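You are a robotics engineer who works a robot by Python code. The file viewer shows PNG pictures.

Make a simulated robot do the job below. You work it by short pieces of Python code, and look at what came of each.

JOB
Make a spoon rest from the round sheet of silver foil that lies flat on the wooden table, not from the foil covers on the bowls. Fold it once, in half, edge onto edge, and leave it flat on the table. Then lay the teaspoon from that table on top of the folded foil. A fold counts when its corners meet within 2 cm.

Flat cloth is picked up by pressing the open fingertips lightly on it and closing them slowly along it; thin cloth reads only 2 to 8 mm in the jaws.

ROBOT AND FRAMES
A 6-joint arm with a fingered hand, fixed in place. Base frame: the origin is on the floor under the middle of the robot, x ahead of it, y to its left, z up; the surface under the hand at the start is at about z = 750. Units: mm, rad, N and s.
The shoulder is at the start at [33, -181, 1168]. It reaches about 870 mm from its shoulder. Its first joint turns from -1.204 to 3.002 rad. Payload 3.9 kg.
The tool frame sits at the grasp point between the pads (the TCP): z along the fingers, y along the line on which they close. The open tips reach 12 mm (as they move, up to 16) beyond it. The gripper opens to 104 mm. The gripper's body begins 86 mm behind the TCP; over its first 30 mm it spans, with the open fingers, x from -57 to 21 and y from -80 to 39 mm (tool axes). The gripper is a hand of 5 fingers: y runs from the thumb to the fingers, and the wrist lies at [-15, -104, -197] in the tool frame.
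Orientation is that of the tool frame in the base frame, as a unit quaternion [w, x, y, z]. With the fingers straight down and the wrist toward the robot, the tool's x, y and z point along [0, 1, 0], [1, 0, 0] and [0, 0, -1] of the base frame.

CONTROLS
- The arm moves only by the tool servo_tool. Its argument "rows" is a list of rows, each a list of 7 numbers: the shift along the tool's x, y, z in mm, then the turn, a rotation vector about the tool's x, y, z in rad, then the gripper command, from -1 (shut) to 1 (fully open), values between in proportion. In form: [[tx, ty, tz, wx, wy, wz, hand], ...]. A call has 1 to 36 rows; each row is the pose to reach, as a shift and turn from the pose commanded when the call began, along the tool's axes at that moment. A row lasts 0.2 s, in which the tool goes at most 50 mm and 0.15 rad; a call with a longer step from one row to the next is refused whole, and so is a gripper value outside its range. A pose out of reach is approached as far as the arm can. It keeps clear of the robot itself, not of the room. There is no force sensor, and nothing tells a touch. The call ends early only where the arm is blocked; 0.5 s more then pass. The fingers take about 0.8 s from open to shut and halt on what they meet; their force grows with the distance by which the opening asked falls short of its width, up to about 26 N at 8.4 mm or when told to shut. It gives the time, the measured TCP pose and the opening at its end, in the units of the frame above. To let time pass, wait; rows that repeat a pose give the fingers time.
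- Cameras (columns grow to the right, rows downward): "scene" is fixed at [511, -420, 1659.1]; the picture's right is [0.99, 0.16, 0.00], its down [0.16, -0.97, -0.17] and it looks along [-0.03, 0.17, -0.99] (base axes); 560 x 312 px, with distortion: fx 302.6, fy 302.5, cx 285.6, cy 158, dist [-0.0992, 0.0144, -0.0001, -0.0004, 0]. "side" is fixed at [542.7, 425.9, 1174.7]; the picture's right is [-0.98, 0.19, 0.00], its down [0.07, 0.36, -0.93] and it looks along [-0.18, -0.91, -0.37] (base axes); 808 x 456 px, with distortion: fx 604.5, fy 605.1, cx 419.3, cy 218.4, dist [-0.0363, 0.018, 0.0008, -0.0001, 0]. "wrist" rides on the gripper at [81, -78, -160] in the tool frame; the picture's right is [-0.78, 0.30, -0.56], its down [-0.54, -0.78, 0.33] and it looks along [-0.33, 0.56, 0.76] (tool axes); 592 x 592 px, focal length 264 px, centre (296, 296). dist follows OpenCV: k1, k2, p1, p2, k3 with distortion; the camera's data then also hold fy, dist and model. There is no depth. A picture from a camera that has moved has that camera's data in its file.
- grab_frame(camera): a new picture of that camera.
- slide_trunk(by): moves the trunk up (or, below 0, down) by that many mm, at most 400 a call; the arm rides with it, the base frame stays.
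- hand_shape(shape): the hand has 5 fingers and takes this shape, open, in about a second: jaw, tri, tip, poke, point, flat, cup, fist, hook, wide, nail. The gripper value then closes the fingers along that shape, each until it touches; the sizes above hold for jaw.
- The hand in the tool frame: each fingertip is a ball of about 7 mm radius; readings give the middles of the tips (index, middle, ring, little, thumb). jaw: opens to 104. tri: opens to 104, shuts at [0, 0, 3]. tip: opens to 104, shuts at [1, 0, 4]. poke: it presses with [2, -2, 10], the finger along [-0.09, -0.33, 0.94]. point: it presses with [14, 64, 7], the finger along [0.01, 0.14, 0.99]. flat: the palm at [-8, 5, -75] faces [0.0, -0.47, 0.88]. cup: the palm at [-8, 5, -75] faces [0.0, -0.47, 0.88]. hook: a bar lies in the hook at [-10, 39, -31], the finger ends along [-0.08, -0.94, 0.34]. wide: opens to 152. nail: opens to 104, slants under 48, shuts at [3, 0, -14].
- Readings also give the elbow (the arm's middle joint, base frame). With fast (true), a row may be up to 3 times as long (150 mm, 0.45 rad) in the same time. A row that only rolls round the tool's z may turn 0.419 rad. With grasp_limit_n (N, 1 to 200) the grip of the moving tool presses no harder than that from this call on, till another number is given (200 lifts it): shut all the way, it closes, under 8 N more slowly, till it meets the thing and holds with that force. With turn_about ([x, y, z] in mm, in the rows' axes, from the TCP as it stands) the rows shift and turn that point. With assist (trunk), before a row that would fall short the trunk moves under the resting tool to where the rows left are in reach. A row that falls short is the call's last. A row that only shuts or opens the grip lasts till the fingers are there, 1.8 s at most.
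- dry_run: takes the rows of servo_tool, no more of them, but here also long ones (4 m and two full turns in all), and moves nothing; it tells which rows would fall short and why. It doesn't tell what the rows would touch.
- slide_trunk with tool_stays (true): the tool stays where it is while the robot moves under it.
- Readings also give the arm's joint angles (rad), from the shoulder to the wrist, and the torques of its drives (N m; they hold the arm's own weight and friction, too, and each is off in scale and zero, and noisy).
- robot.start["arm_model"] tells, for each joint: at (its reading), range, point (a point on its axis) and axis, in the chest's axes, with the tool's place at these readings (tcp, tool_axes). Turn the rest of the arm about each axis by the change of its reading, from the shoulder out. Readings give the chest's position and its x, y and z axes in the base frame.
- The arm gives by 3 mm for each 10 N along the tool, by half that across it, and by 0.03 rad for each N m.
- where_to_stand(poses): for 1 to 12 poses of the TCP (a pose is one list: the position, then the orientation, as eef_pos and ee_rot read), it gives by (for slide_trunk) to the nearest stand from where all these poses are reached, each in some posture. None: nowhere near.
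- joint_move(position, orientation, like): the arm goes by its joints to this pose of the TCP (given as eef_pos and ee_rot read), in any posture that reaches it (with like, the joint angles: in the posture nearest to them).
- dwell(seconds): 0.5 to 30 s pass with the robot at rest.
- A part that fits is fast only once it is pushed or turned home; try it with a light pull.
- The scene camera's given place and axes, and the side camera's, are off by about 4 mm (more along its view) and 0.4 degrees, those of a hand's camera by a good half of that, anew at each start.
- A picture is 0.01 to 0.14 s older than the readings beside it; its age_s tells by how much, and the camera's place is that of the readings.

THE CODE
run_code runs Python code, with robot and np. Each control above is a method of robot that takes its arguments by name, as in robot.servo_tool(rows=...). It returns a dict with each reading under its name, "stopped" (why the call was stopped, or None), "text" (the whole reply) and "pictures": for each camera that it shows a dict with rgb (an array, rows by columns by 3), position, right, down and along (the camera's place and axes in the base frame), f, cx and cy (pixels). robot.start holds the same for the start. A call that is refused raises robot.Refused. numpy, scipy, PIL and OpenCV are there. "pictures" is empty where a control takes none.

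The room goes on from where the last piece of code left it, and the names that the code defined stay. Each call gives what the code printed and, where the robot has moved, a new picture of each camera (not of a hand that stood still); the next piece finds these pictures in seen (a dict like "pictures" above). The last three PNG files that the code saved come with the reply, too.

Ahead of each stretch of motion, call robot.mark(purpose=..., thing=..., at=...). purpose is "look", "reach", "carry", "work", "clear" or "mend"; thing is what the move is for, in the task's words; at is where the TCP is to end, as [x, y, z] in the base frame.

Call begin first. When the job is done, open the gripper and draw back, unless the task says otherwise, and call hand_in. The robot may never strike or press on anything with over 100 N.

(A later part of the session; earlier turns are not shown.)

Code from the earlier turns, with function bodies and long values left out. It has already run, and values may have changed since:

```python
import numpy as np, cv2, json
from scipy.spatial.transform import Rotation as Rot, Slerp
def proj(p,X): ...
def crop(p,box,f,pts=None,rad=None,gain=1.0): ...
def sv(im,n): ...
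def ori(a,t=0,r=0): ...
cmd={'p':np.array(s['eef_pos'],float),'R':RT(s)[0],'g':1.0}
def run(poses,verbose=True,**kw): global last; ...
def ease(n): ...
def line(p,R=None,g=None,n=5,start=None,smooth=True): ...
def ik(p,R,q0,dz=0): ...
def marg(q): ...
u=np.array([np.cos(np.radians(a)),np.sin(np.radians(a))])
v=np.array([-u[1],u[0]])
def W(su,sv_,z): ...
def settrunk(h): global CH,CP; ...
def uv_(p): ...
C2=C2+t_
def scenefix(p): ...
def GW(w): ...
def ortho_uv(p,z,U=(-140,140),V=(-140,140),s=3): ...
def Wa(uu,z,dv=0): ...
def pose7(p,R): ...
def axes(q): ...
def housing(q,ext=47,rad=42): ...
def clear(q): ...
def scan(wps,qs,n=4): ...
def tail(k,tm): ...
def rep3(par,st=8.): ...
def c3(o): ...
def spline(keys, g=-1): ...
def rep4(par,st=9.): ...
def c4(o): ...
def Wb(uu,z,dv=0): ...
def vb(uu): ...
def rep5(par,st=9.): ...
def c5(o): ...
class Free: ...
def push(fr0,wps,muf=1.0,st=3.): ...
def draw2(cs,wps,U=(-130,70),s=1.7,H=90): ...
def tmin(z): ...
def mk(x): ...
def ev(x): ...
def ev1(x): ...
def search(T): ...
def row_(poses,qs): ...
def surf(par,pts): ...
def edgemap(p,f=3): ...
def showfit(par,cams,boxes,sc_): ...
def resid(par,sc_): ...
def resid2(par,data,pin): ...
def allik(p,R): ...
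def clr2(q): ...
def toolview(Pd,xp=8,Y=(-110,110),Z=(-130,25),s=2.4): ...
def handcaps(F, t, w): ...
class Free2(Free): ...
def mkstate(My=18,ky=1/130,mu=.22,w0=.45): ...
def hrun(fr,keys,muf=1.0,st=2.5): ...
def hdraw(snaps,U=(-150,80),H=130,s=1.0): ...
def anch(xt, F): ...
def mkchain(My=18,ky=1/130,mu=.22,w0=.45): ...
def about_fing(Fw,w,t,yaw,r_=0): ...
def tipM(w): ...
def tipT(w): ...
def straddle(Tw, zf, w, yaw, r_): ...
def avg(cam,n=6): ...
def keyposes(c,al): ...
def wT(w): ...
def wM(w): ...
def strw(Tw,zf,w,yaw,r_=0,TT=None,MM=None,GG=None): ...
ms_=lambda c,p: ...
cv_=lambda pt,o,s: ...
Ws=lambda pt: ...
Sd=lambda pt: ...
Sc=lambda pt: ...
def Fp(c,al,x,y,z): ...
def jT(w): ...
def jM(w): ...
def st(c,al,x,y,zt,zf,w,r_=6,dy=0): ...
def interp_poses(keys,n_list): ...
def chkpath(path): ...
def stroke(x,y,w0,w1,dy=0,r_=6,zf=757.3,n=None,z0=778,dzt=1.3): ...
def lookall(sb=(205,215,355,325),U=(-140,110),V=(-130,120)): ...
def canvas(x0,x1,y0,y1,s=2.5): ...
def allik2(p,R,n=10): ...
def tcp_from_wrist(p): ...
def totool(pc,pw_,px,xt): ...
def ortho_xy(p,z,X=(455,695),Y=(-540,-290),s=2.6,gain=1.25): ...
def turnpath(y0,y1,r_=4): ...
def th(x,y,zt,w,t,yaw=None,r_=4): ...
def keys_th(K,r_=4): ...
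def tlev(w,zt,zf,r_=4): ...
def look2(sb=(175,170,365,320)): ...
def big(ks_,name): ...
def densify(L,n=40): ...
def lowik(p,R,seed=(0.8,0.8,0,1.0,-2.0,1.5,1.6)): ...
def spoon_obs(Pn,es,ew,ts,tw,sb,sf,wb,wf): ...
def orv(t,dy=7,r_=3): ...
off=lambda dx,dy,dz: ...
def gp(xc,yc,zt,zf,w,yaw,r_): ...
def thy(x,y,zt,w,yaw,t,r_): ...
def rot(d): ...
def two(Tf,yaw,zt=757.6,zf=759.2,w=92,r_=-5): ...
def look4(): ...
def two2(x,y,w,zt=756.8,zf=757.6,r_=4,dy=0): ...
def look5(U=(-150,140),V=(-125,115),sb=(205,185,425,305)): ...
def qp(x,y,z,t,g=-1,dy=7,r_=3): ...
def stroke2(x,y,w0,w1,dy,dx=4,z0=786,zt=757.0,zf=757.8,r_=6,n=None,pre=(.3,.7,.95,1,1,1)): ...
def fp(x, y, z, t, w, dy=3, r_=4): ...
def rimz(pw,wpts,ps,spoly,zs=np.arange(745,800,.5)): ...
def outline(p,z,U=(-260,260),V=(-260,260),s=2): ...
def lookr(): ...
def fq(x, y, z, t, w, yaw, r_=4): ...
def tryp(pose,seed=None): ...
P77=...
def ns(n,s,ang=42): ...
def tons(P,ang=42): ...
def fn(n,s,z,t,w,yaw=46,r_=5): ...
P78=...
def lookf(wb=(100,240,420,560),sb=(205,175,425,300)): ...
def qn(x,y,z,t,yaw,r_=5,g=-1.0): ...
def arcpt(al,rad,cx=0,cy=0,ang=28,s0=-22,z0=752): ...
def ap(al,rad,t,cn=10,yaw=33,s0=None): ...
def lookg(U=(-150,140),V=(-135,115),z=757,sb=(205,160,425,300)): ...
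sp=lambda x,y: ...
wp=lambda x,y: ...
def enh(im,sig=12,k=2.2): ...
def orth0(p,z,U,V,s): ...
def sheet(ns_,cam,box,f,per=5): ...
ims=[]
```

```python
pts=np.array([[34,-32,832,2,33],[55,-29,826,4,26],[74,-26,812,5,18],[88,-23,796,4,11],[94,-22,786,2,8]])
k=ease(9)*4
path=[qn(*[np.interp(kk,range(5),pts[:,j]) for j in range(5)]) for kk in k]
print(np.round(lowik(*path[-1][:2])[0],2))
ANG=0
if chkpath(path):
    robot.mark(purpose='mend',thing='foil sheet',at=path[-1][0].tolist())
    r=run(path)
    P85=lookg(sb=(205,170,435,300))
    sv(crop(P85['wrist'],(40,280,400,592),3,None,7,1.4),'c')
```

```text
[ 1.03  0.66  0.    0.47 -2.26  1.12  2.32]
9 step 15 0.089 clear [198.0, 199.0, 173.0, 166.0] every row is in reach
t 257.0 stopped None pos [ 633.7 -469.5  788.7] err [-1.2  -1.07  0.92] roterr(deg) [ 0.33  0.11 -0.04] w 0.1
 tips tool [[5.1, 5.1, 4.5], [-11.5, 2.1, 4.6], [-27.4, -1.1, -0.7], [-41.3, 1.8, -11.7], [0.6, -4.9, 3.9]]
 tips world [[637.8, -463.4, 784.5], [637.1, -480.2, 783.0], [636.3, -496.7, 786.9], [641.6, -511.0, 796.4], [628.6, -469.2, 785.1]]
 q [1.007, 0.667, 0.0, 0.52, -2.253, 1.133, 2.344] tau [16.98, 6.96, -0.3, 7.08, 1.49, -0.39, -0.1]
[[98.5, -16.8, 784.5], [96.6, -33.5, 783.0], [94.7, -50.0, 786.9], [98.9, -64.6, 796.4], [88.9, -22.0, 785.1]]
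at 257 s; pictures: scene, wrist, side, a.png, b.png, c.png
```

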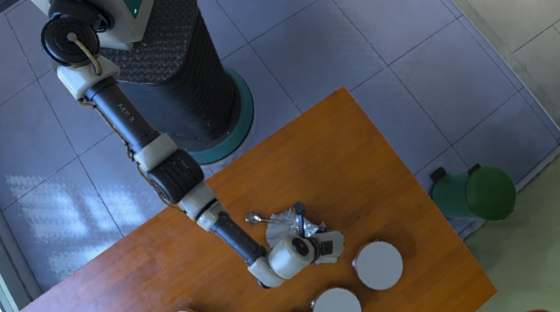

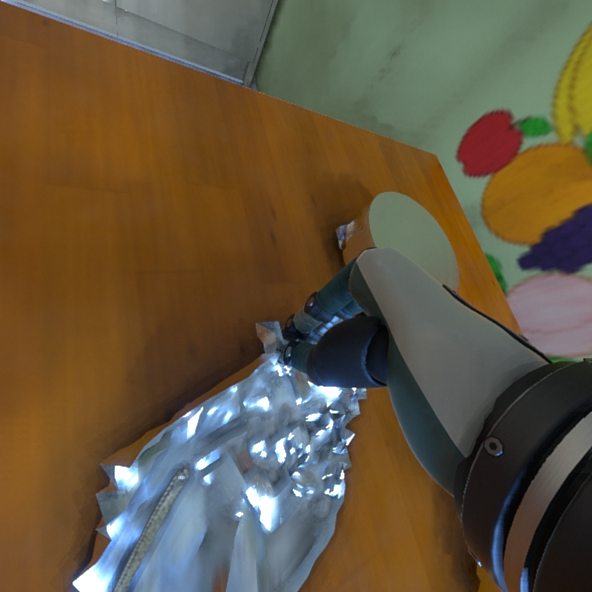

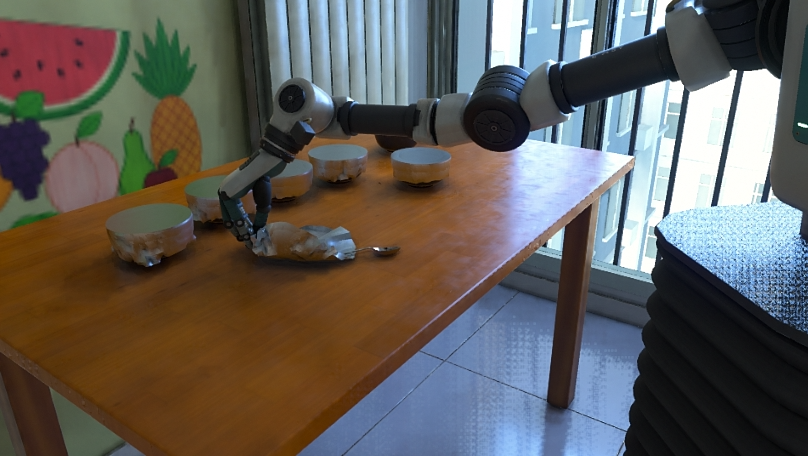

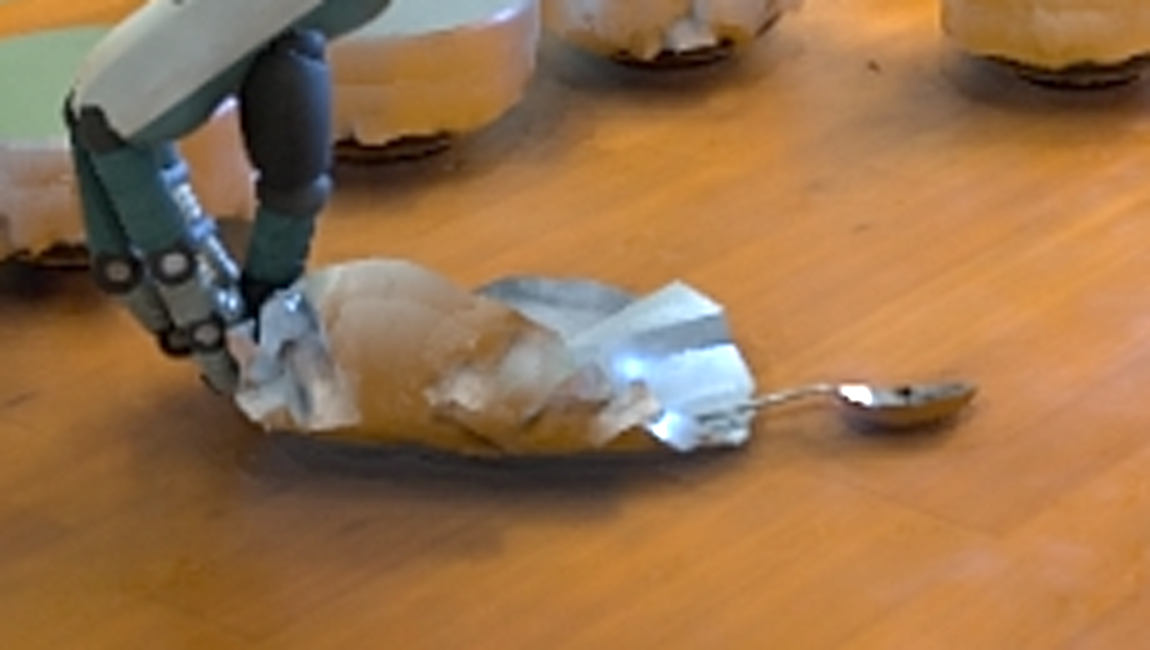

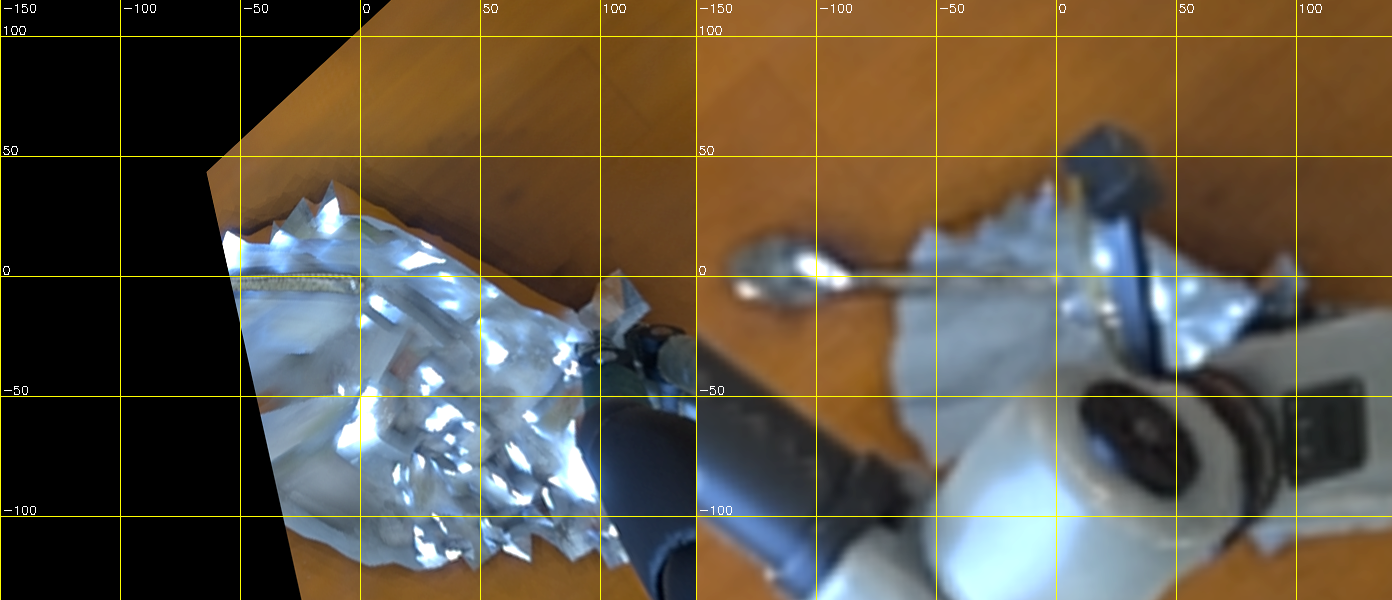

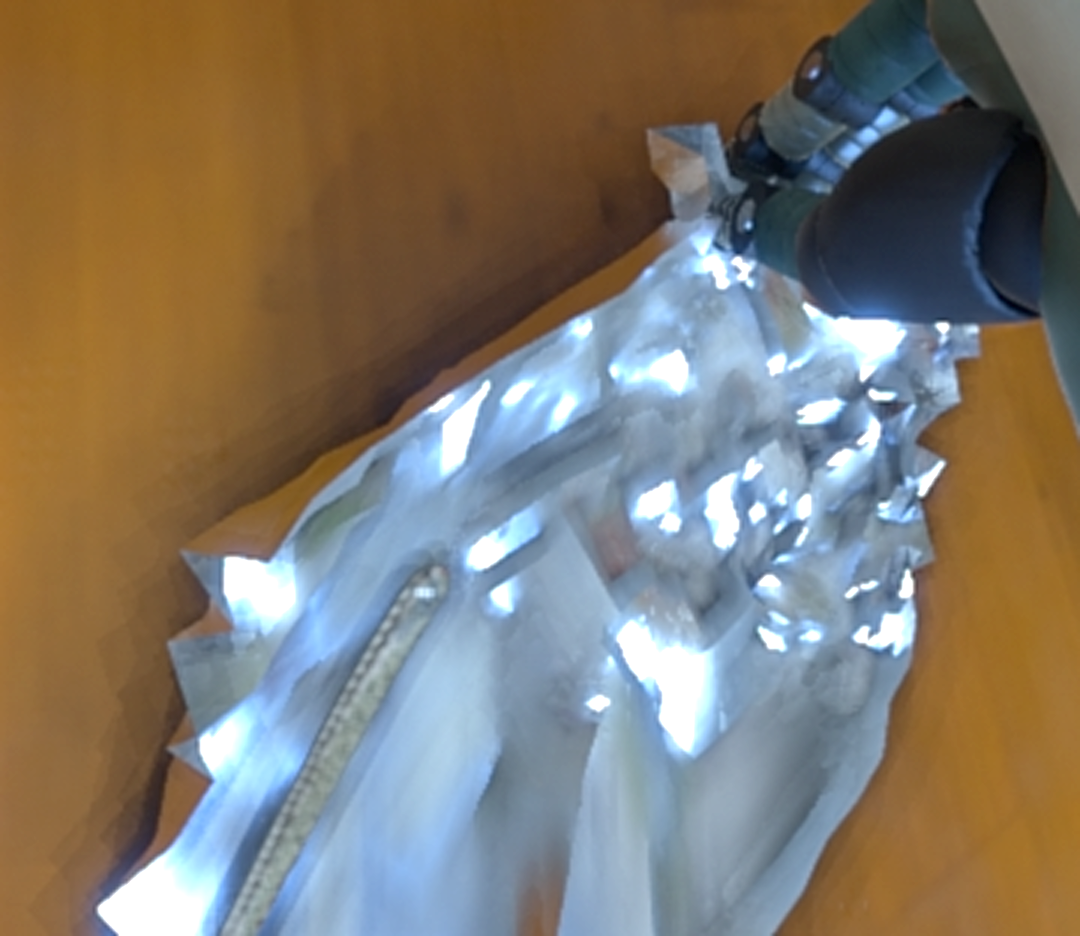

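```python
p0=cmd['p'].copy();R_=cmd['R'];ey=R_.apply([0,1,0])
path=[(p0+ey*7,R_,GW(16)),(p0+ey*16+[0,0,2],R_,GW(36)),(p0+ey*18+[0,0,14],R_,GW(46)),(p0+ey*17+[0,0,34],R_,GW(46)),(p0+ey*10+[0,0,58],R_,GW(46))]
goal=(W(20,-45,880),ori(50,-5,3),GW(46))
path+=line(goal[0],goal[1],goal[2],n=8,start=path[-1])
if chkpath(path):
    robot.mark(purpose='clear',thing='foil sheet',at=path[-1][0].tolist())
    r=run(path,grasp_limit_n=200)
    P86=lookg(sb=(205,170,435,300),U=(-150,150),V=(-150,100))
    sv(crop(P86['wrist'],(60,250,440,560),3,None,7,1.4),'c')
```

```text
13 step 25 0.136 clear [165.0, 199.0, 208.0, 222.0, 233.0, 233.0] every row is in reach
t 260.1 stopped None pos [ 560.7 -498.3  881.5] err [-0.8  -1.29  1.5 ] roterr(deg) [ 0.34 -0.09  0.06] w 44.4
 tips tool [[5.7, 29.6, 3.9], [-11.3, 30.5, 4.8], [-27.7, 30.1, 0.5], [-42.0, 31.9, -12.8], [0.3, -31.2, 3.1]]
 tips world [[575.3, -471.7, 880.7], [589.0, -481.7, 878.9], [601.2, -492.9, 882.3], [613.2, -502.1, 894.9], [540.6, -521.6, 875.5]]
 q [1.199, 0.813, 0.0, 0.333, -2.061, 1.642, 1.548] tau [15.96, 5.75, -0.33, 6.74, 1.61, -0.06, -0.13]
[[35.6, -20.7, 880.7], [48.5, -31.7, 878.9], [59.9, -43.7, 882.3], [71.2, -53.7, 894.9], [-2.6, -68.1, 875.5]]
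at 260 s; pictures: scene, wrist, side, a.png, b.png, c.png
```

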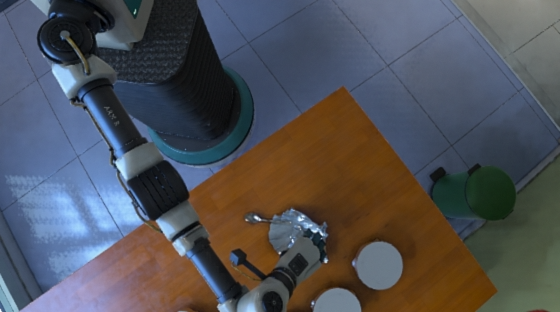

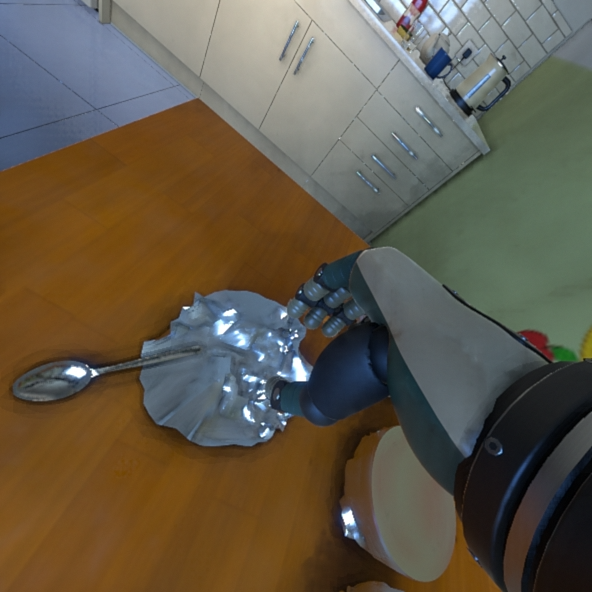

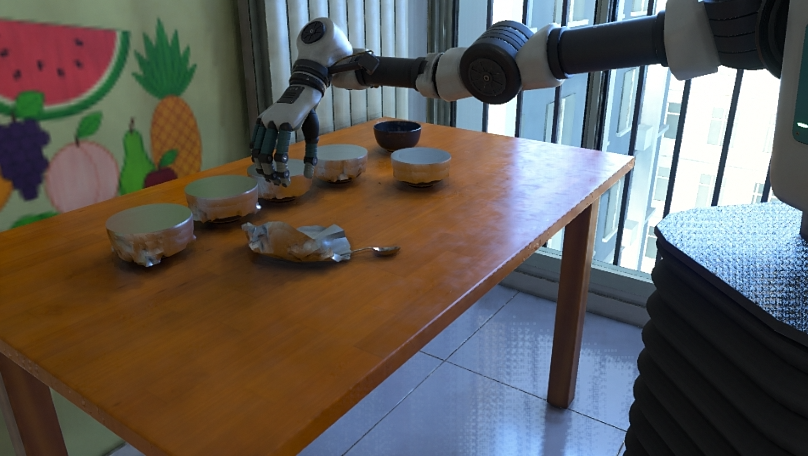

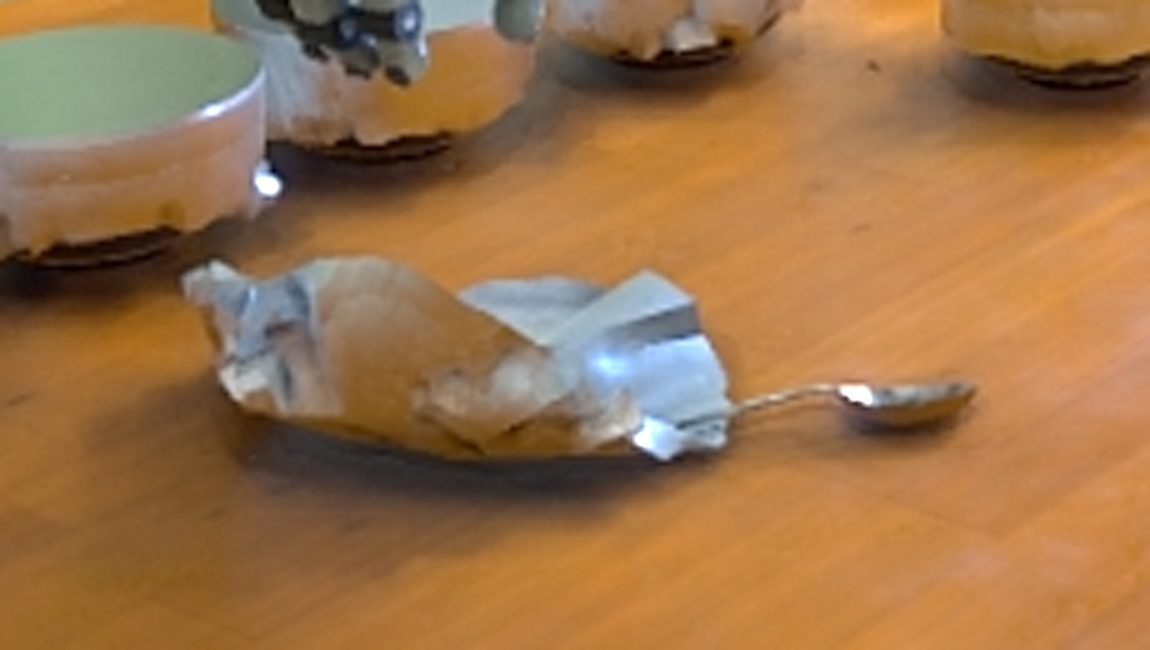

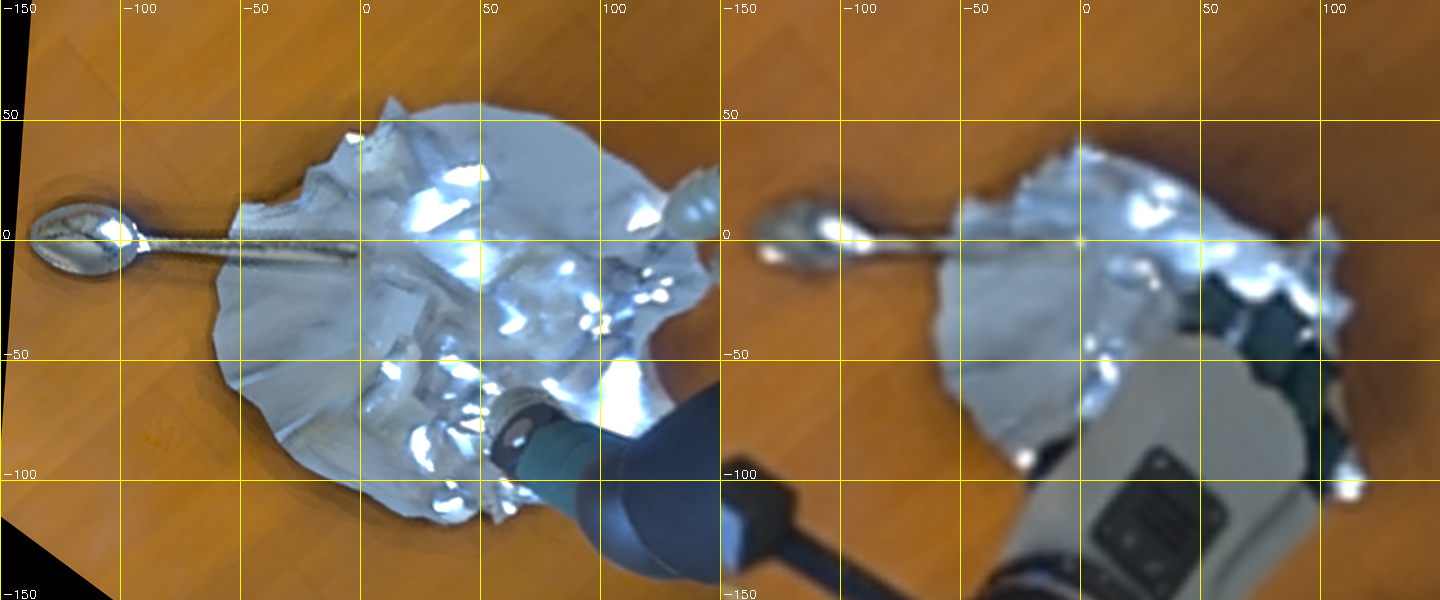

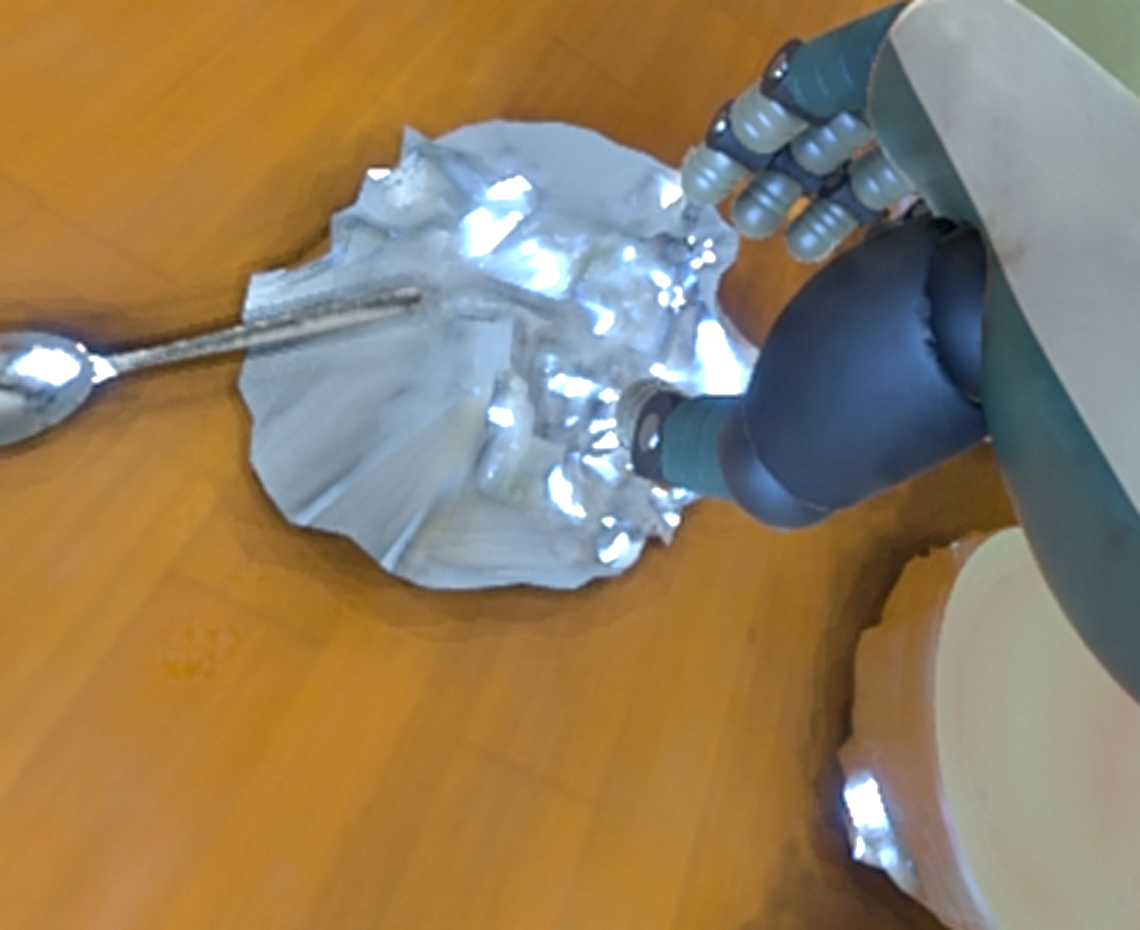

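```python
def yawrange(bx,by,z=762,t=0,r_=5):
    q0,e=lowik([bx,by,z],ori(35,t,r_))
    if e>1: return None
    out=[]
    for sg in(-1,1):
        q=q0;y=35
        while abs(y)<170:
            qn_,e=ik(np.array([bx,by,z],float),ori(y+5*sg,t,r_),q)
            if e>1 or np.abs(qn_-q).max()>.35 or min(clr2(qn_))<20 or marg(qn_)<.01: break
            q=qn_;y+=5*sg
        out.append(y)
    return out
for tr in (-24,-80,40):
    settrunk(tr);print('trunk',tr)
    for by in (-300,-370,-440,-500,-550):
        print(by,[(bx,yawrange(bx,by)) for bx in (460,510,560,610,660)])
settrunk(-24)
```

```text
trunk -24
-300 [(460, [20, 100]), (510, [15, 105]), (560, [10, 100]), (610, [5, 70]), (660, [0, 45])]
-370 [(460, [10, 100]), (510, [5, 125]), (560, [5, 80]), (610, [0, 50]), (660, None)]
-440 [(460, [5, 100]), (510, [0, 80]), (560, [-5, 55]), (610, [-10, 35]), (660, None)]
-500 [(460, [-5, 80]), (510, [-10, 55]), (560, [-10, 35]), (610, None), (660, None)]
-550 [(460, [-10, 50]), (510, [-15, 35]), (560, None), (610, None), (660, None)]
trunk -80
-300 [(460, [25, 90]), (510, [20, 90]), (560, [15, 95]), (610, [10, 90]), (660, [5, 60])]
-370 [(460, [15, 90]), (510, [15, 90]), (560, [10, 105]), (610, [5, 70]), (660, [0, 45])]
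-440 [(460, [20, 85]), (510, [5, 90]), (560, [0, 75]), (610, [-5, 50]), (660, None)]
-500 [(460, [15, 85]), (510, [-5, 75]), (560, [-5, 50]), (610, None), (660, None)]
-550 [(460, [5, 70]), (510, [-10, 50]), (560, None), (610, None), (660, None)]
trunk 40
-300 [(460, [10, 125]), (510, [5, 100]), (560, [0, 70]), (610, [0, 45]), (660, None)]
-370 [(460, [5, 125]), (510, [0, 75]), (560, [-5, 50]), (610, None), (660, None)]
-440 [(460, [-5, 80]), (510, [-5, 55]), (560, None), (610, None), (660, None)]
-500 [(460, [-10, 50]), (510, None), (560, None), (610, None), (660, None)]
-550 [(460, None), (510, None), (560, None), (610, None), (660, None)]
at 260 s; pictures: none, as the robot has not moved
```

```python
def approach(goal,zh,n=None,w_pre=None,lift=0):
    # flowing path: (lift,) over to a point above the goal, then down; the jaw's last change is an opening
    p0,Ra,g0=cmd['p'].copy(),cmd['R'],cmd['g'];sl=Slerp([0,1],Rot.concatenate([Ra,goal[1]]))
    ang=np.linalg.norm((goal[1]*Ra.inv()).as_rotvec());d=np.linalg.norm((goal[0]-p0)[:2])
    n=n or int(max(ang/.135*1.45,d/35*1.45,2)+1)
    gp=goal[2]-8/152 if w_pre is None else GW(w_pre)
    path=[]
    if lift: path+=[(p0+[0,0,lift*.45],Ra,g0),(p0+[0,0,lift],Ra,g0)]
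    z0=p0[2]+lift
    for k in ease(n): path.append((np.r_[(p0+(goal[0]-p0)*k)[:2],z0+(zh-z0)*(k if z0>zh else min(1,2.5*k))],sl(k),gp))
    m=max(3,int((zh-goal[0][2])/14)+1)
    down=[(np.r_[goal[0][:2],zh+(goal[0][2]-zh)*k],goal[1],goal[2]) for k in np.sin(np.linspace(0,np.pi/2,m+1)[1:])]
    return path,down
def spread(x,y,w0,w1,dy,dt=(0,0),zt=757.0,zf=757.8,r_=6,dy1=None,step=6.5):
    n=int((w1-w0)/step);dy1=dy if dy1 is None else dy1
    return [two2(x+dt[0]*k,y+dt[1]*k,w0+(w1-w0)*k,zt-.6*k,zf,r_,dy+(dy1-dy)*k) for k in np.arange(1,n+1)/n]
def showpath(path,ev=1):
    for p,R,g in path[::ev]:
        w=(g+1)/2*152;print(np.round(uv_(p+R.apply(wT(w)))[0]).tolist(),np.round(uv_(p+R.apply(wM(w)))[0]).tolist(),round(w))
goal=two2(-38,-38,52,757,757.8,6,-14)
A,D=approach(goal,812)
S=spread(-38,-38,52,112,-14,dt=(-4,2))
showpath(A[-1:]+D+S,2)
print(np.round(lowik(*goal[:2])[0],2),np.round(lowik(*S[-1][:2])[0],2))
print(chkpath(A+D+S))
```

```text
[-35.0, -39.0, 808.0] [23.0, -65.0, 809.0] 48
[-37.0, -38.0, 770.0] [25.0, -65.0, 771.0] 52
[-37.0, -38.0, 754.0] [25.0, -65.0, 755.0] 52
[-37.0, -38.0, 754.0] [37.0, -68.0, 755.0] 65
[-38.0, -37.0, 754.0] [49.0, -71.0, 755.0] 79
[-39.0, -37.0, 754.0] [61.0, -74.0, 756.0] 92
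[-40.0, -37.0, 755.0] [73.0, -76.0, 757.0] 105
[ 0.38  0.93  0.    1.12 -2.01  0.89  2.9 ] [ 0.53  0.85  0.    0.99 -2.09  0.95  2.83]
25 step 20 0.129 clear [231.0, 195.0, 169.0, 166.0, 156.0, 141.0, 139.0, 137.0, 136.0, 136.0] every row is in reach
True
at 260 s; pictures: scene, wrist, side
```

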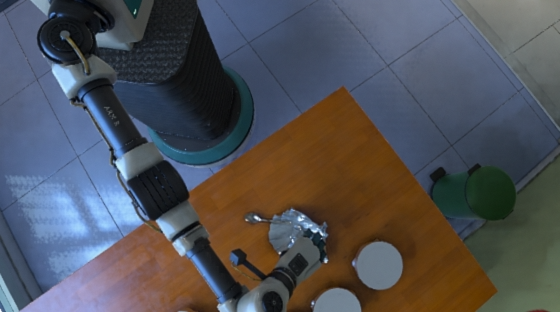

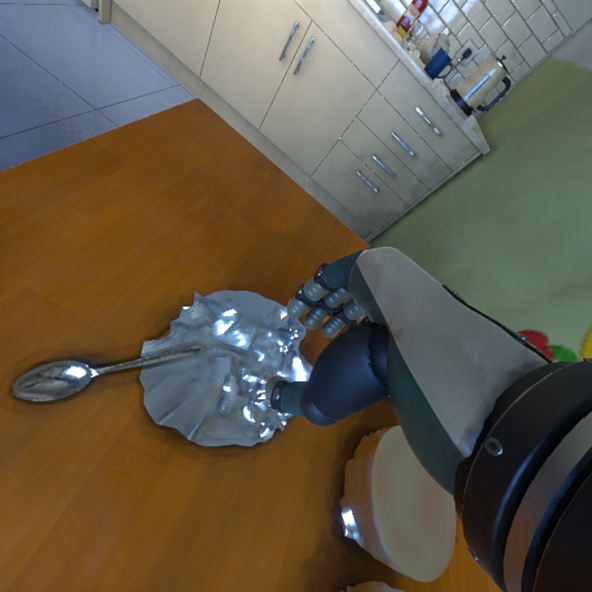

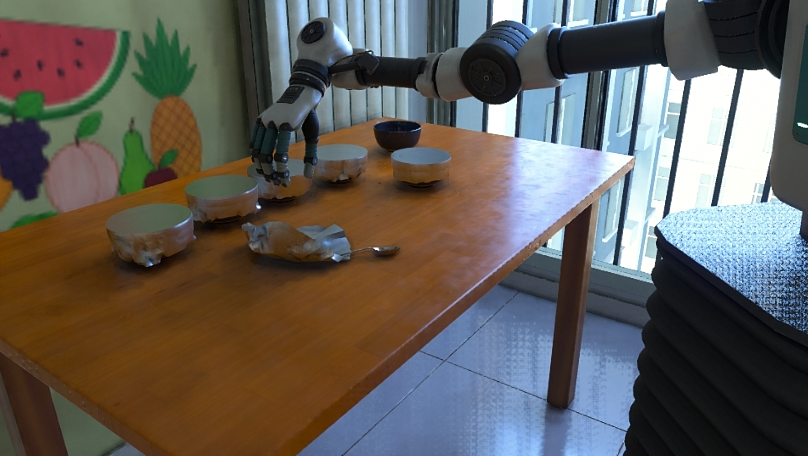

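```python
robot.mark(purpose='mend',thing='foil sheet',at=S[-1][0].tolist())
run(A+D[:1],verbose=False,grasp_limit_n=200)
r=run(D[1:]+S,grasp_limit_n=1)
P87=lookg(sb=(205,170,435,300),U=(-150,160),V=(-150,100))
```

```text
t 266.8 stopped None pos [ 562.1 -505.2  760.5] err [-0.46 -1.16  2.09] roterr(deg) [0.18 0.13 0.41] w 111.4
 tips tool [[7.3, 62.0, 0.8], [-11.1, 64.4, 1.8], [-27.8, 62.9, -2.2], [-43.1, 60.5, -21.7], [0.2, -63.4, 0.7]]
 tips world [[624.4, -508.3, 762.2], [623.8, -526.6, 759.3], [619.5, -543.2, 761.5], [613.7, -559.7, 779.1], [499.7, -494.4, 758.1]]
 q [0.524, 0.857, 0.0, 1.011, -2.091, 0.96, 2.843] tau [11.72, 11.57, -0.32, 6.2, 1.3, -0.75, -0.06]
[[82.0, -60.6, 762.2], [80.1, -78.9, 759.3], [74.6, -95.1, 761.5], [67.7, -111.2, 779.1], [-41.5, -38.1, 758.1]]
at 267 s; pictures: scene, wrist, side, a.png, b.png
```

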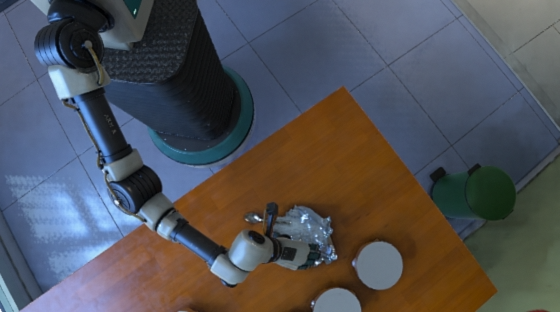

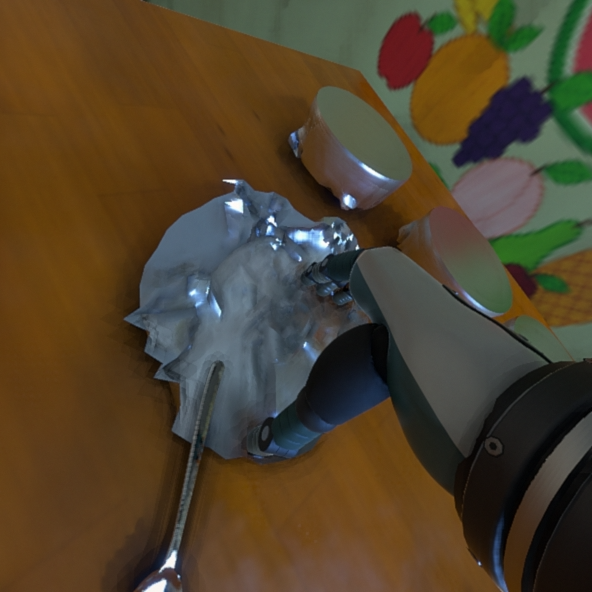

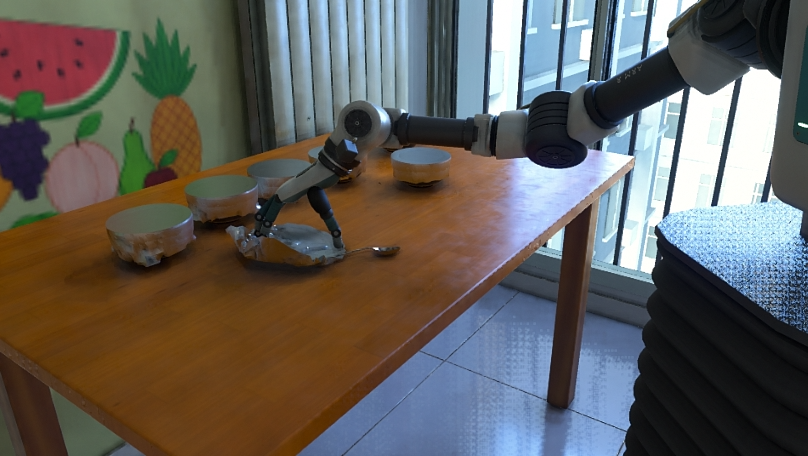

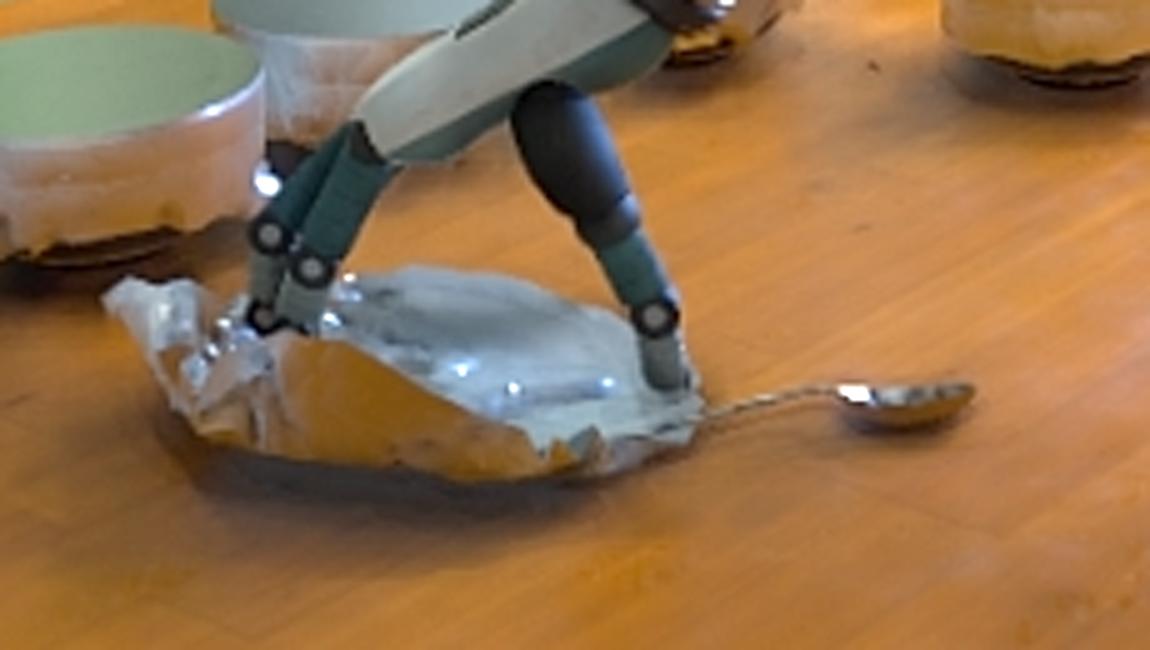

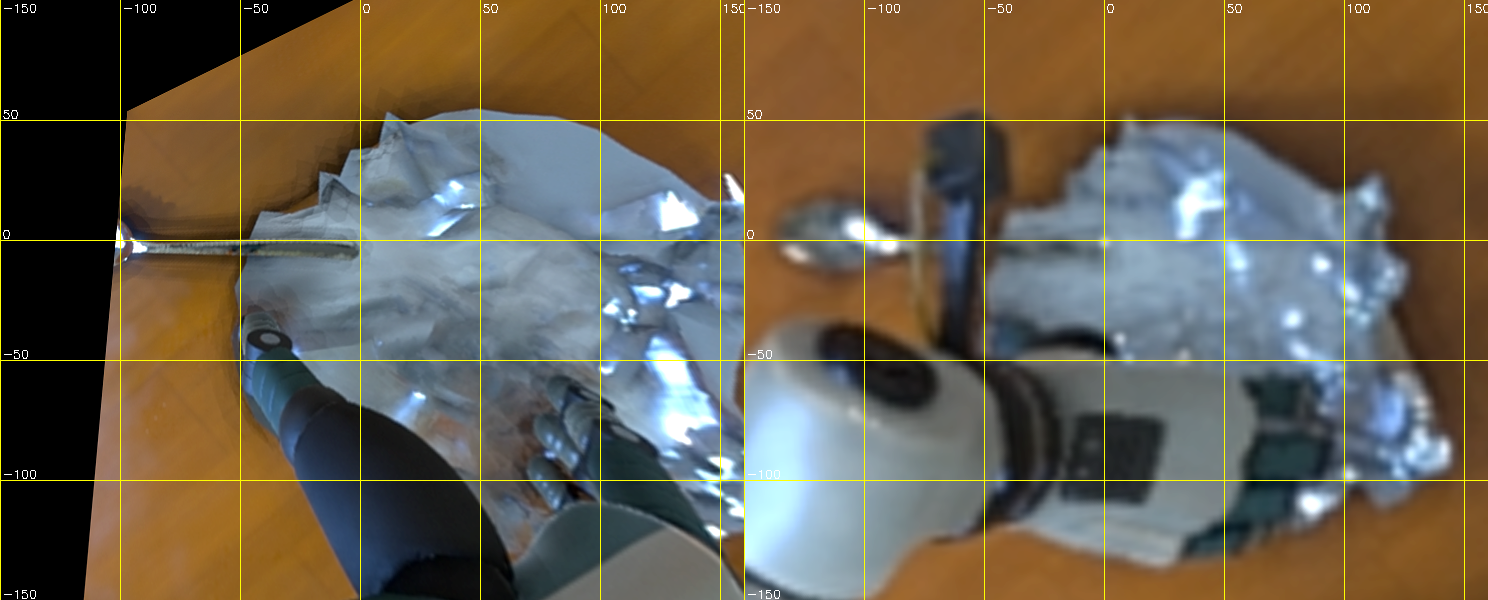

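```python
def sheetmove(keys,n,E0,B=np.array([-115.,0]),Lc=103):
    # keys: list of (turn deg about E0, shift xy); returns hand path and predicted spoon contact in the moved sheet
    K=np.array([[k[0],*k[1]] for k in keys],float);s=ease(n)*(len(K)-1)
    p0,R_,g=cmd['p'].copy(),cmd['R'],cmd['g'];pu=uv_(p0)[0];path=[];E=np.array(E0,float);m=E.copy();Lc=np.linalg.norm(E-B)
    def T(sv_):
        k=[np.interp(sv_,range(len(K)),K[:,j]) for j in range(3)];return k[0],np.array(k[1:])
    for sv_ in s:
        d,sh=T(sv_);xy=np.array(E0)+sh+rot(d)@(pu[:2]-E0)
        path.append((W(xy[0],xy[1],p0[2]),Rot.from_euler('z',d,degrees=True)*R_,g))
    for sv_ in np.linspace(0,len(K)-1,300):
        d,sh=T(sv_);X=np.array(E0)+sh+rot(d)@(m-E0);E=B+(X-B)/np.linalg.norm(X-B)*Lc;m=rot(-d)@(E-E0-sh)+E0
    return path,E,m,T(len(K)-1)
E0=np.array([-12.,-5]);cen=np.array([52.,-41])
path,E,m,(d,sh)=sheetmove([(0,(0,0)),(22,(-4,4)),(38,(-22,12)),(46,(-45,22))],14,E0)
th_=np.degrees(np.arctan2(*(E-[-115,0])[::-1]));end=E+11*rot(th_)@[1,0];c1=E0+sh+rot(d)@(cen-E0);rho=-12+d
print('spoon dir',th_,'end',end,'centre',c1,'rho',rho,'end in material',rot(-rho)@(end-c1))
showpath(path,3);print(chkpath(path))
```

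```text
spoon dir 17.349846316774002 end [-6.07 34.03] centre [13.35 38.03] rho 34.0 end in material [-18.34   7.55]
[-40.0, -37.0, 756.0] [80.0, -76.0, 758.0] 112
[-35.0, -40.0, 756.0] [91.0, -53.0, 758.0] 112
[-34.0, -39.0, 756.0] [90.0, -15.0, 758.0] 112
[-44.0, -32.0, 756.0] [73.0, 16.0, 758.0] 112
[-53.0, -26.0, 756.0] [60.0, 31.0, 758.0] 112
14 step 8 0.107 clear [136.0, 130.0, 121.0, 119.0, 119.0, 119.0] every row is in reach
True
at 267 s; pictures: scene, wrist, side
```

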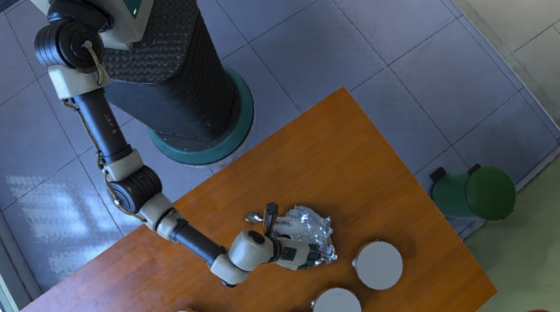

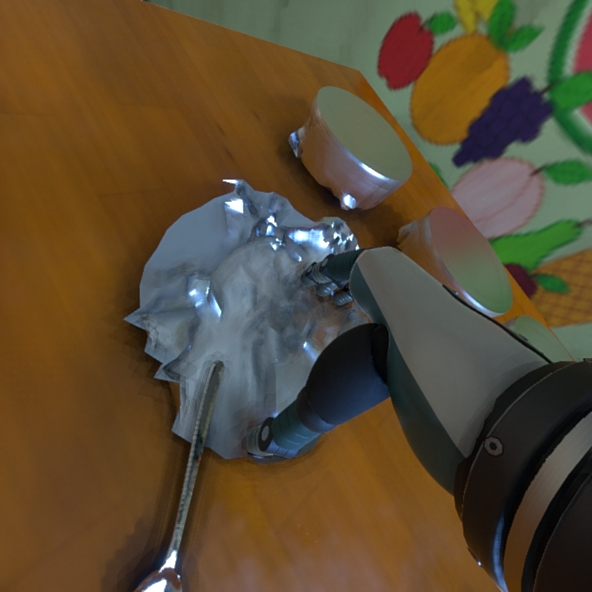

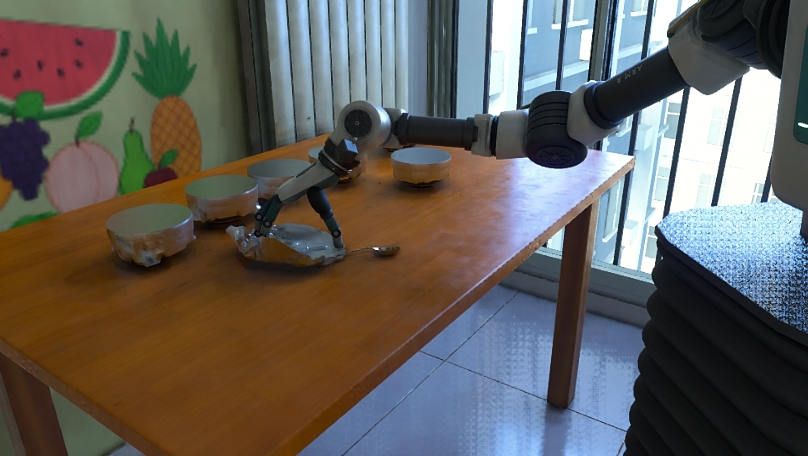

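```python
robot.mark(purpose='work',thing='foil sheet',at=path[-1][0].tolist())
r=run(path)
P88=lookg(sb=(205,180,435,320),U=(-150,150),V=(-90,160))
```

```text
t 270.1 stopped None pos [ 534.9 -446.8  759.9] err [-2.47 -0.95  1.49] roterr(deg) [ 0.23  0.06 -0.2 ] w 111.3
 tips tool [[5.9, 63.0, 0.3], [-10.2, 62.9, 2.4], [-27.8, 62.9, -2.2], [-43.1, 60.5, -21.7], [0.2, -63.9, -1.1]]
 tips world [[582.5, -405.2, 762.3], [591.8, -418.0, 758.4], [602.2, -432.6, 761.1], [609.9, -448.4, 778.7], [483.0, -484.1, 759.0]]
 q [0.656, 0.782, 0.0, 0.803, -1.826, 1.342, 1.941] tau [13.13, 10.26, -0.33, 6.13, 1.7, -0.21, -0.06]
[[47.4, 45.1, 762.3], [55.7, 31.7, 758.4], [65.1, 16.4, 761.1], [71.7, 0.1, 778.7], [-57.4, -26.7, 759.0]]
at 270 s; pictures: scene, wrist, side, a.png, b.png
```

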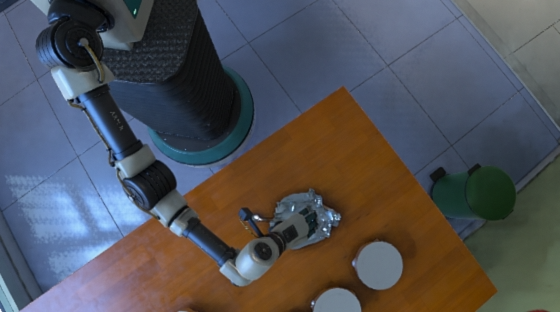

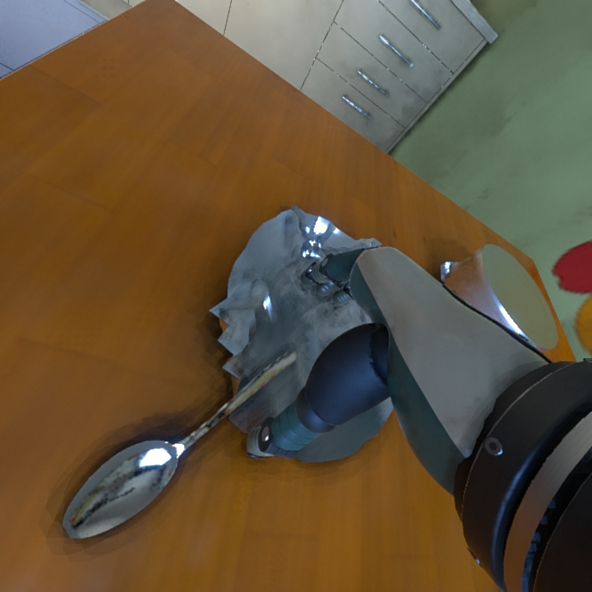

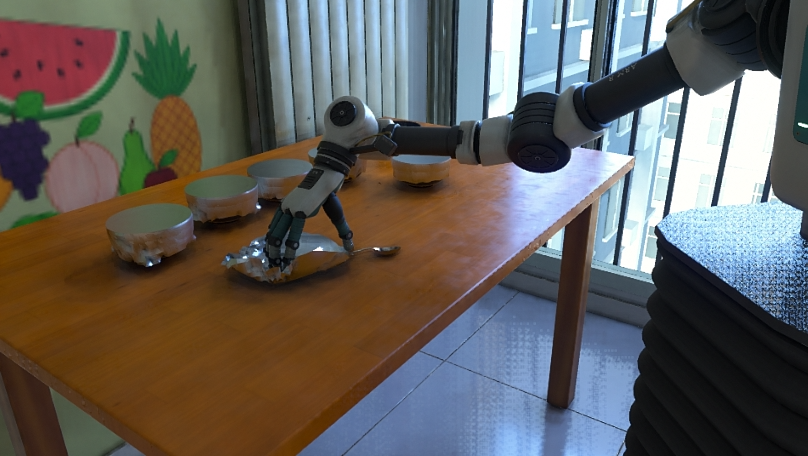

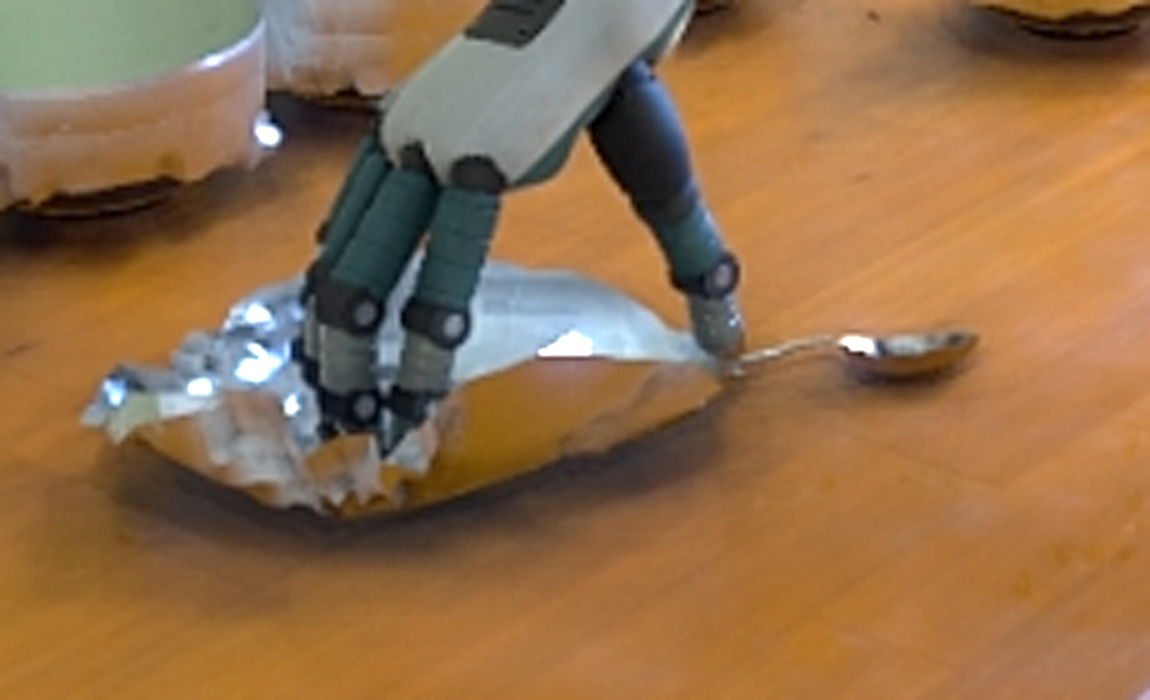

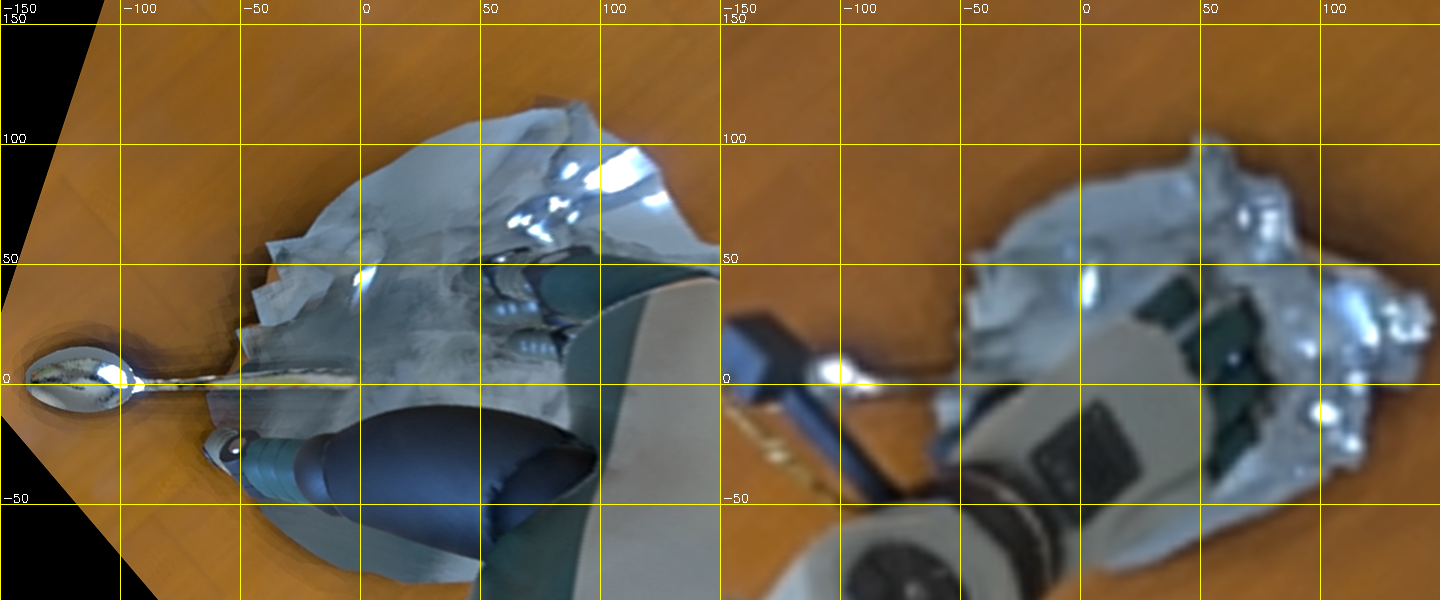

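```python
goal=two2(-38,19,45,756.6,757.8,6,31)
A,D=approach(goal,786,n=4,lift=20)
S=spread(-38,19,45,136,31,dt=(-3,-2),zt=756.6)
showpath(A+D+S[::3]+S[-1:])
if chkpath(A+D+S):
    robot.mark(purpose='mend',thing='foil sheet',at=S[-1][0].tolist())
    run(A+D[:1],verbose=False,grasp_limit_n=200)
    r=run(D[1:]+S,grasp_limit_n=1)
    P89=lookg(sb=(205,180,435,320),U=(-150,160),V=(-100,150))
```

```text
[-54.0, -25.0, 765.0] [59.0, 32.0, 767.0] 112
[-54.0, -25.0, 776.0] [59.0, 32.0, 778.0] 112
[-26.0, -2.0, 777.0] [27.0, 17.0, 777.0] 41
[-30.0, 7.0, 782.0] [23.0, 26.0, 782.0] 41
[-33.0, 16.0, 781.0] [20.0, 35.0, 783.0] 41
[-35.0, 20.0, 781.0] [18.0, 39.0, 783.0] 41
[-37.0, 19.0, 767.0] [20.0, 40.0, 769.0] 45
[-37.0, 19.0, 757.0] [20.0, 40.0, 759.0] 45
[-37.0, 19.0, 754.0] [20.0, 40.0, 755.0] 45
[-37.0, 19.0, 754.0] [25.0, 43.0, 755.0] 52
[-38.0, 18.0, 754.0] [41.0, 53.0, 755.0] 71
[-38.0, 18.0, 754.0] [57.0, 62.0, 756.0] 90
[-39.0, 17.0, 756.0] [74.0, 72.0, 758.0] 110
[-39.0, 16.0, 761.0] [90.0, 81.0, 764.0] 130
[-39.0, 16.0, 764.0] [95.0, 84.0, 766.0] 136
23 step 14 0.012 clear [128.0, 139.0, 128.0, 116.0, 118.0, 119.0, 120.0, 120.0, 120.0] every row is in reach
t 276.1 stopped None pos [ 557.9 -397.9  760.5] err [-1.66 -1.13  2.29] roterr(deg) [ 0.13 -0.06  0.19] w 135.5
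 tips tool [[6.8, 74.0, -6.9], [-10.7, 75.3, -6.1], [-28.2, 74.7, -11.2], [-42.5, 70.1, -29.0], [0.6, -76.2, -7.8]]
 tips world [[614.7, -350.5, 770.3], [625.8, -363.8, 767.7], [635.6, -378.9, 770.9], [640.7, -395.0, 787.0], [495.6, -442.1, 766.0]]
 q [0.656, 0.705, 0.0, 0.909, -1.915, 1.318, 2.068] tau [13.59, 9.02, -0.39, 6.69, 1.68, -0.35, -0.1]
[[83.3, 97.5, 770.3], [93.4, 83.4, 767.7], [102.1, 67.7, 770.9], [106.1, 51.2, 787.0], [-41.9, 14.4, 766.0]]
at 276 s; pictures: scene, wrist, side, a.png, b.png
```

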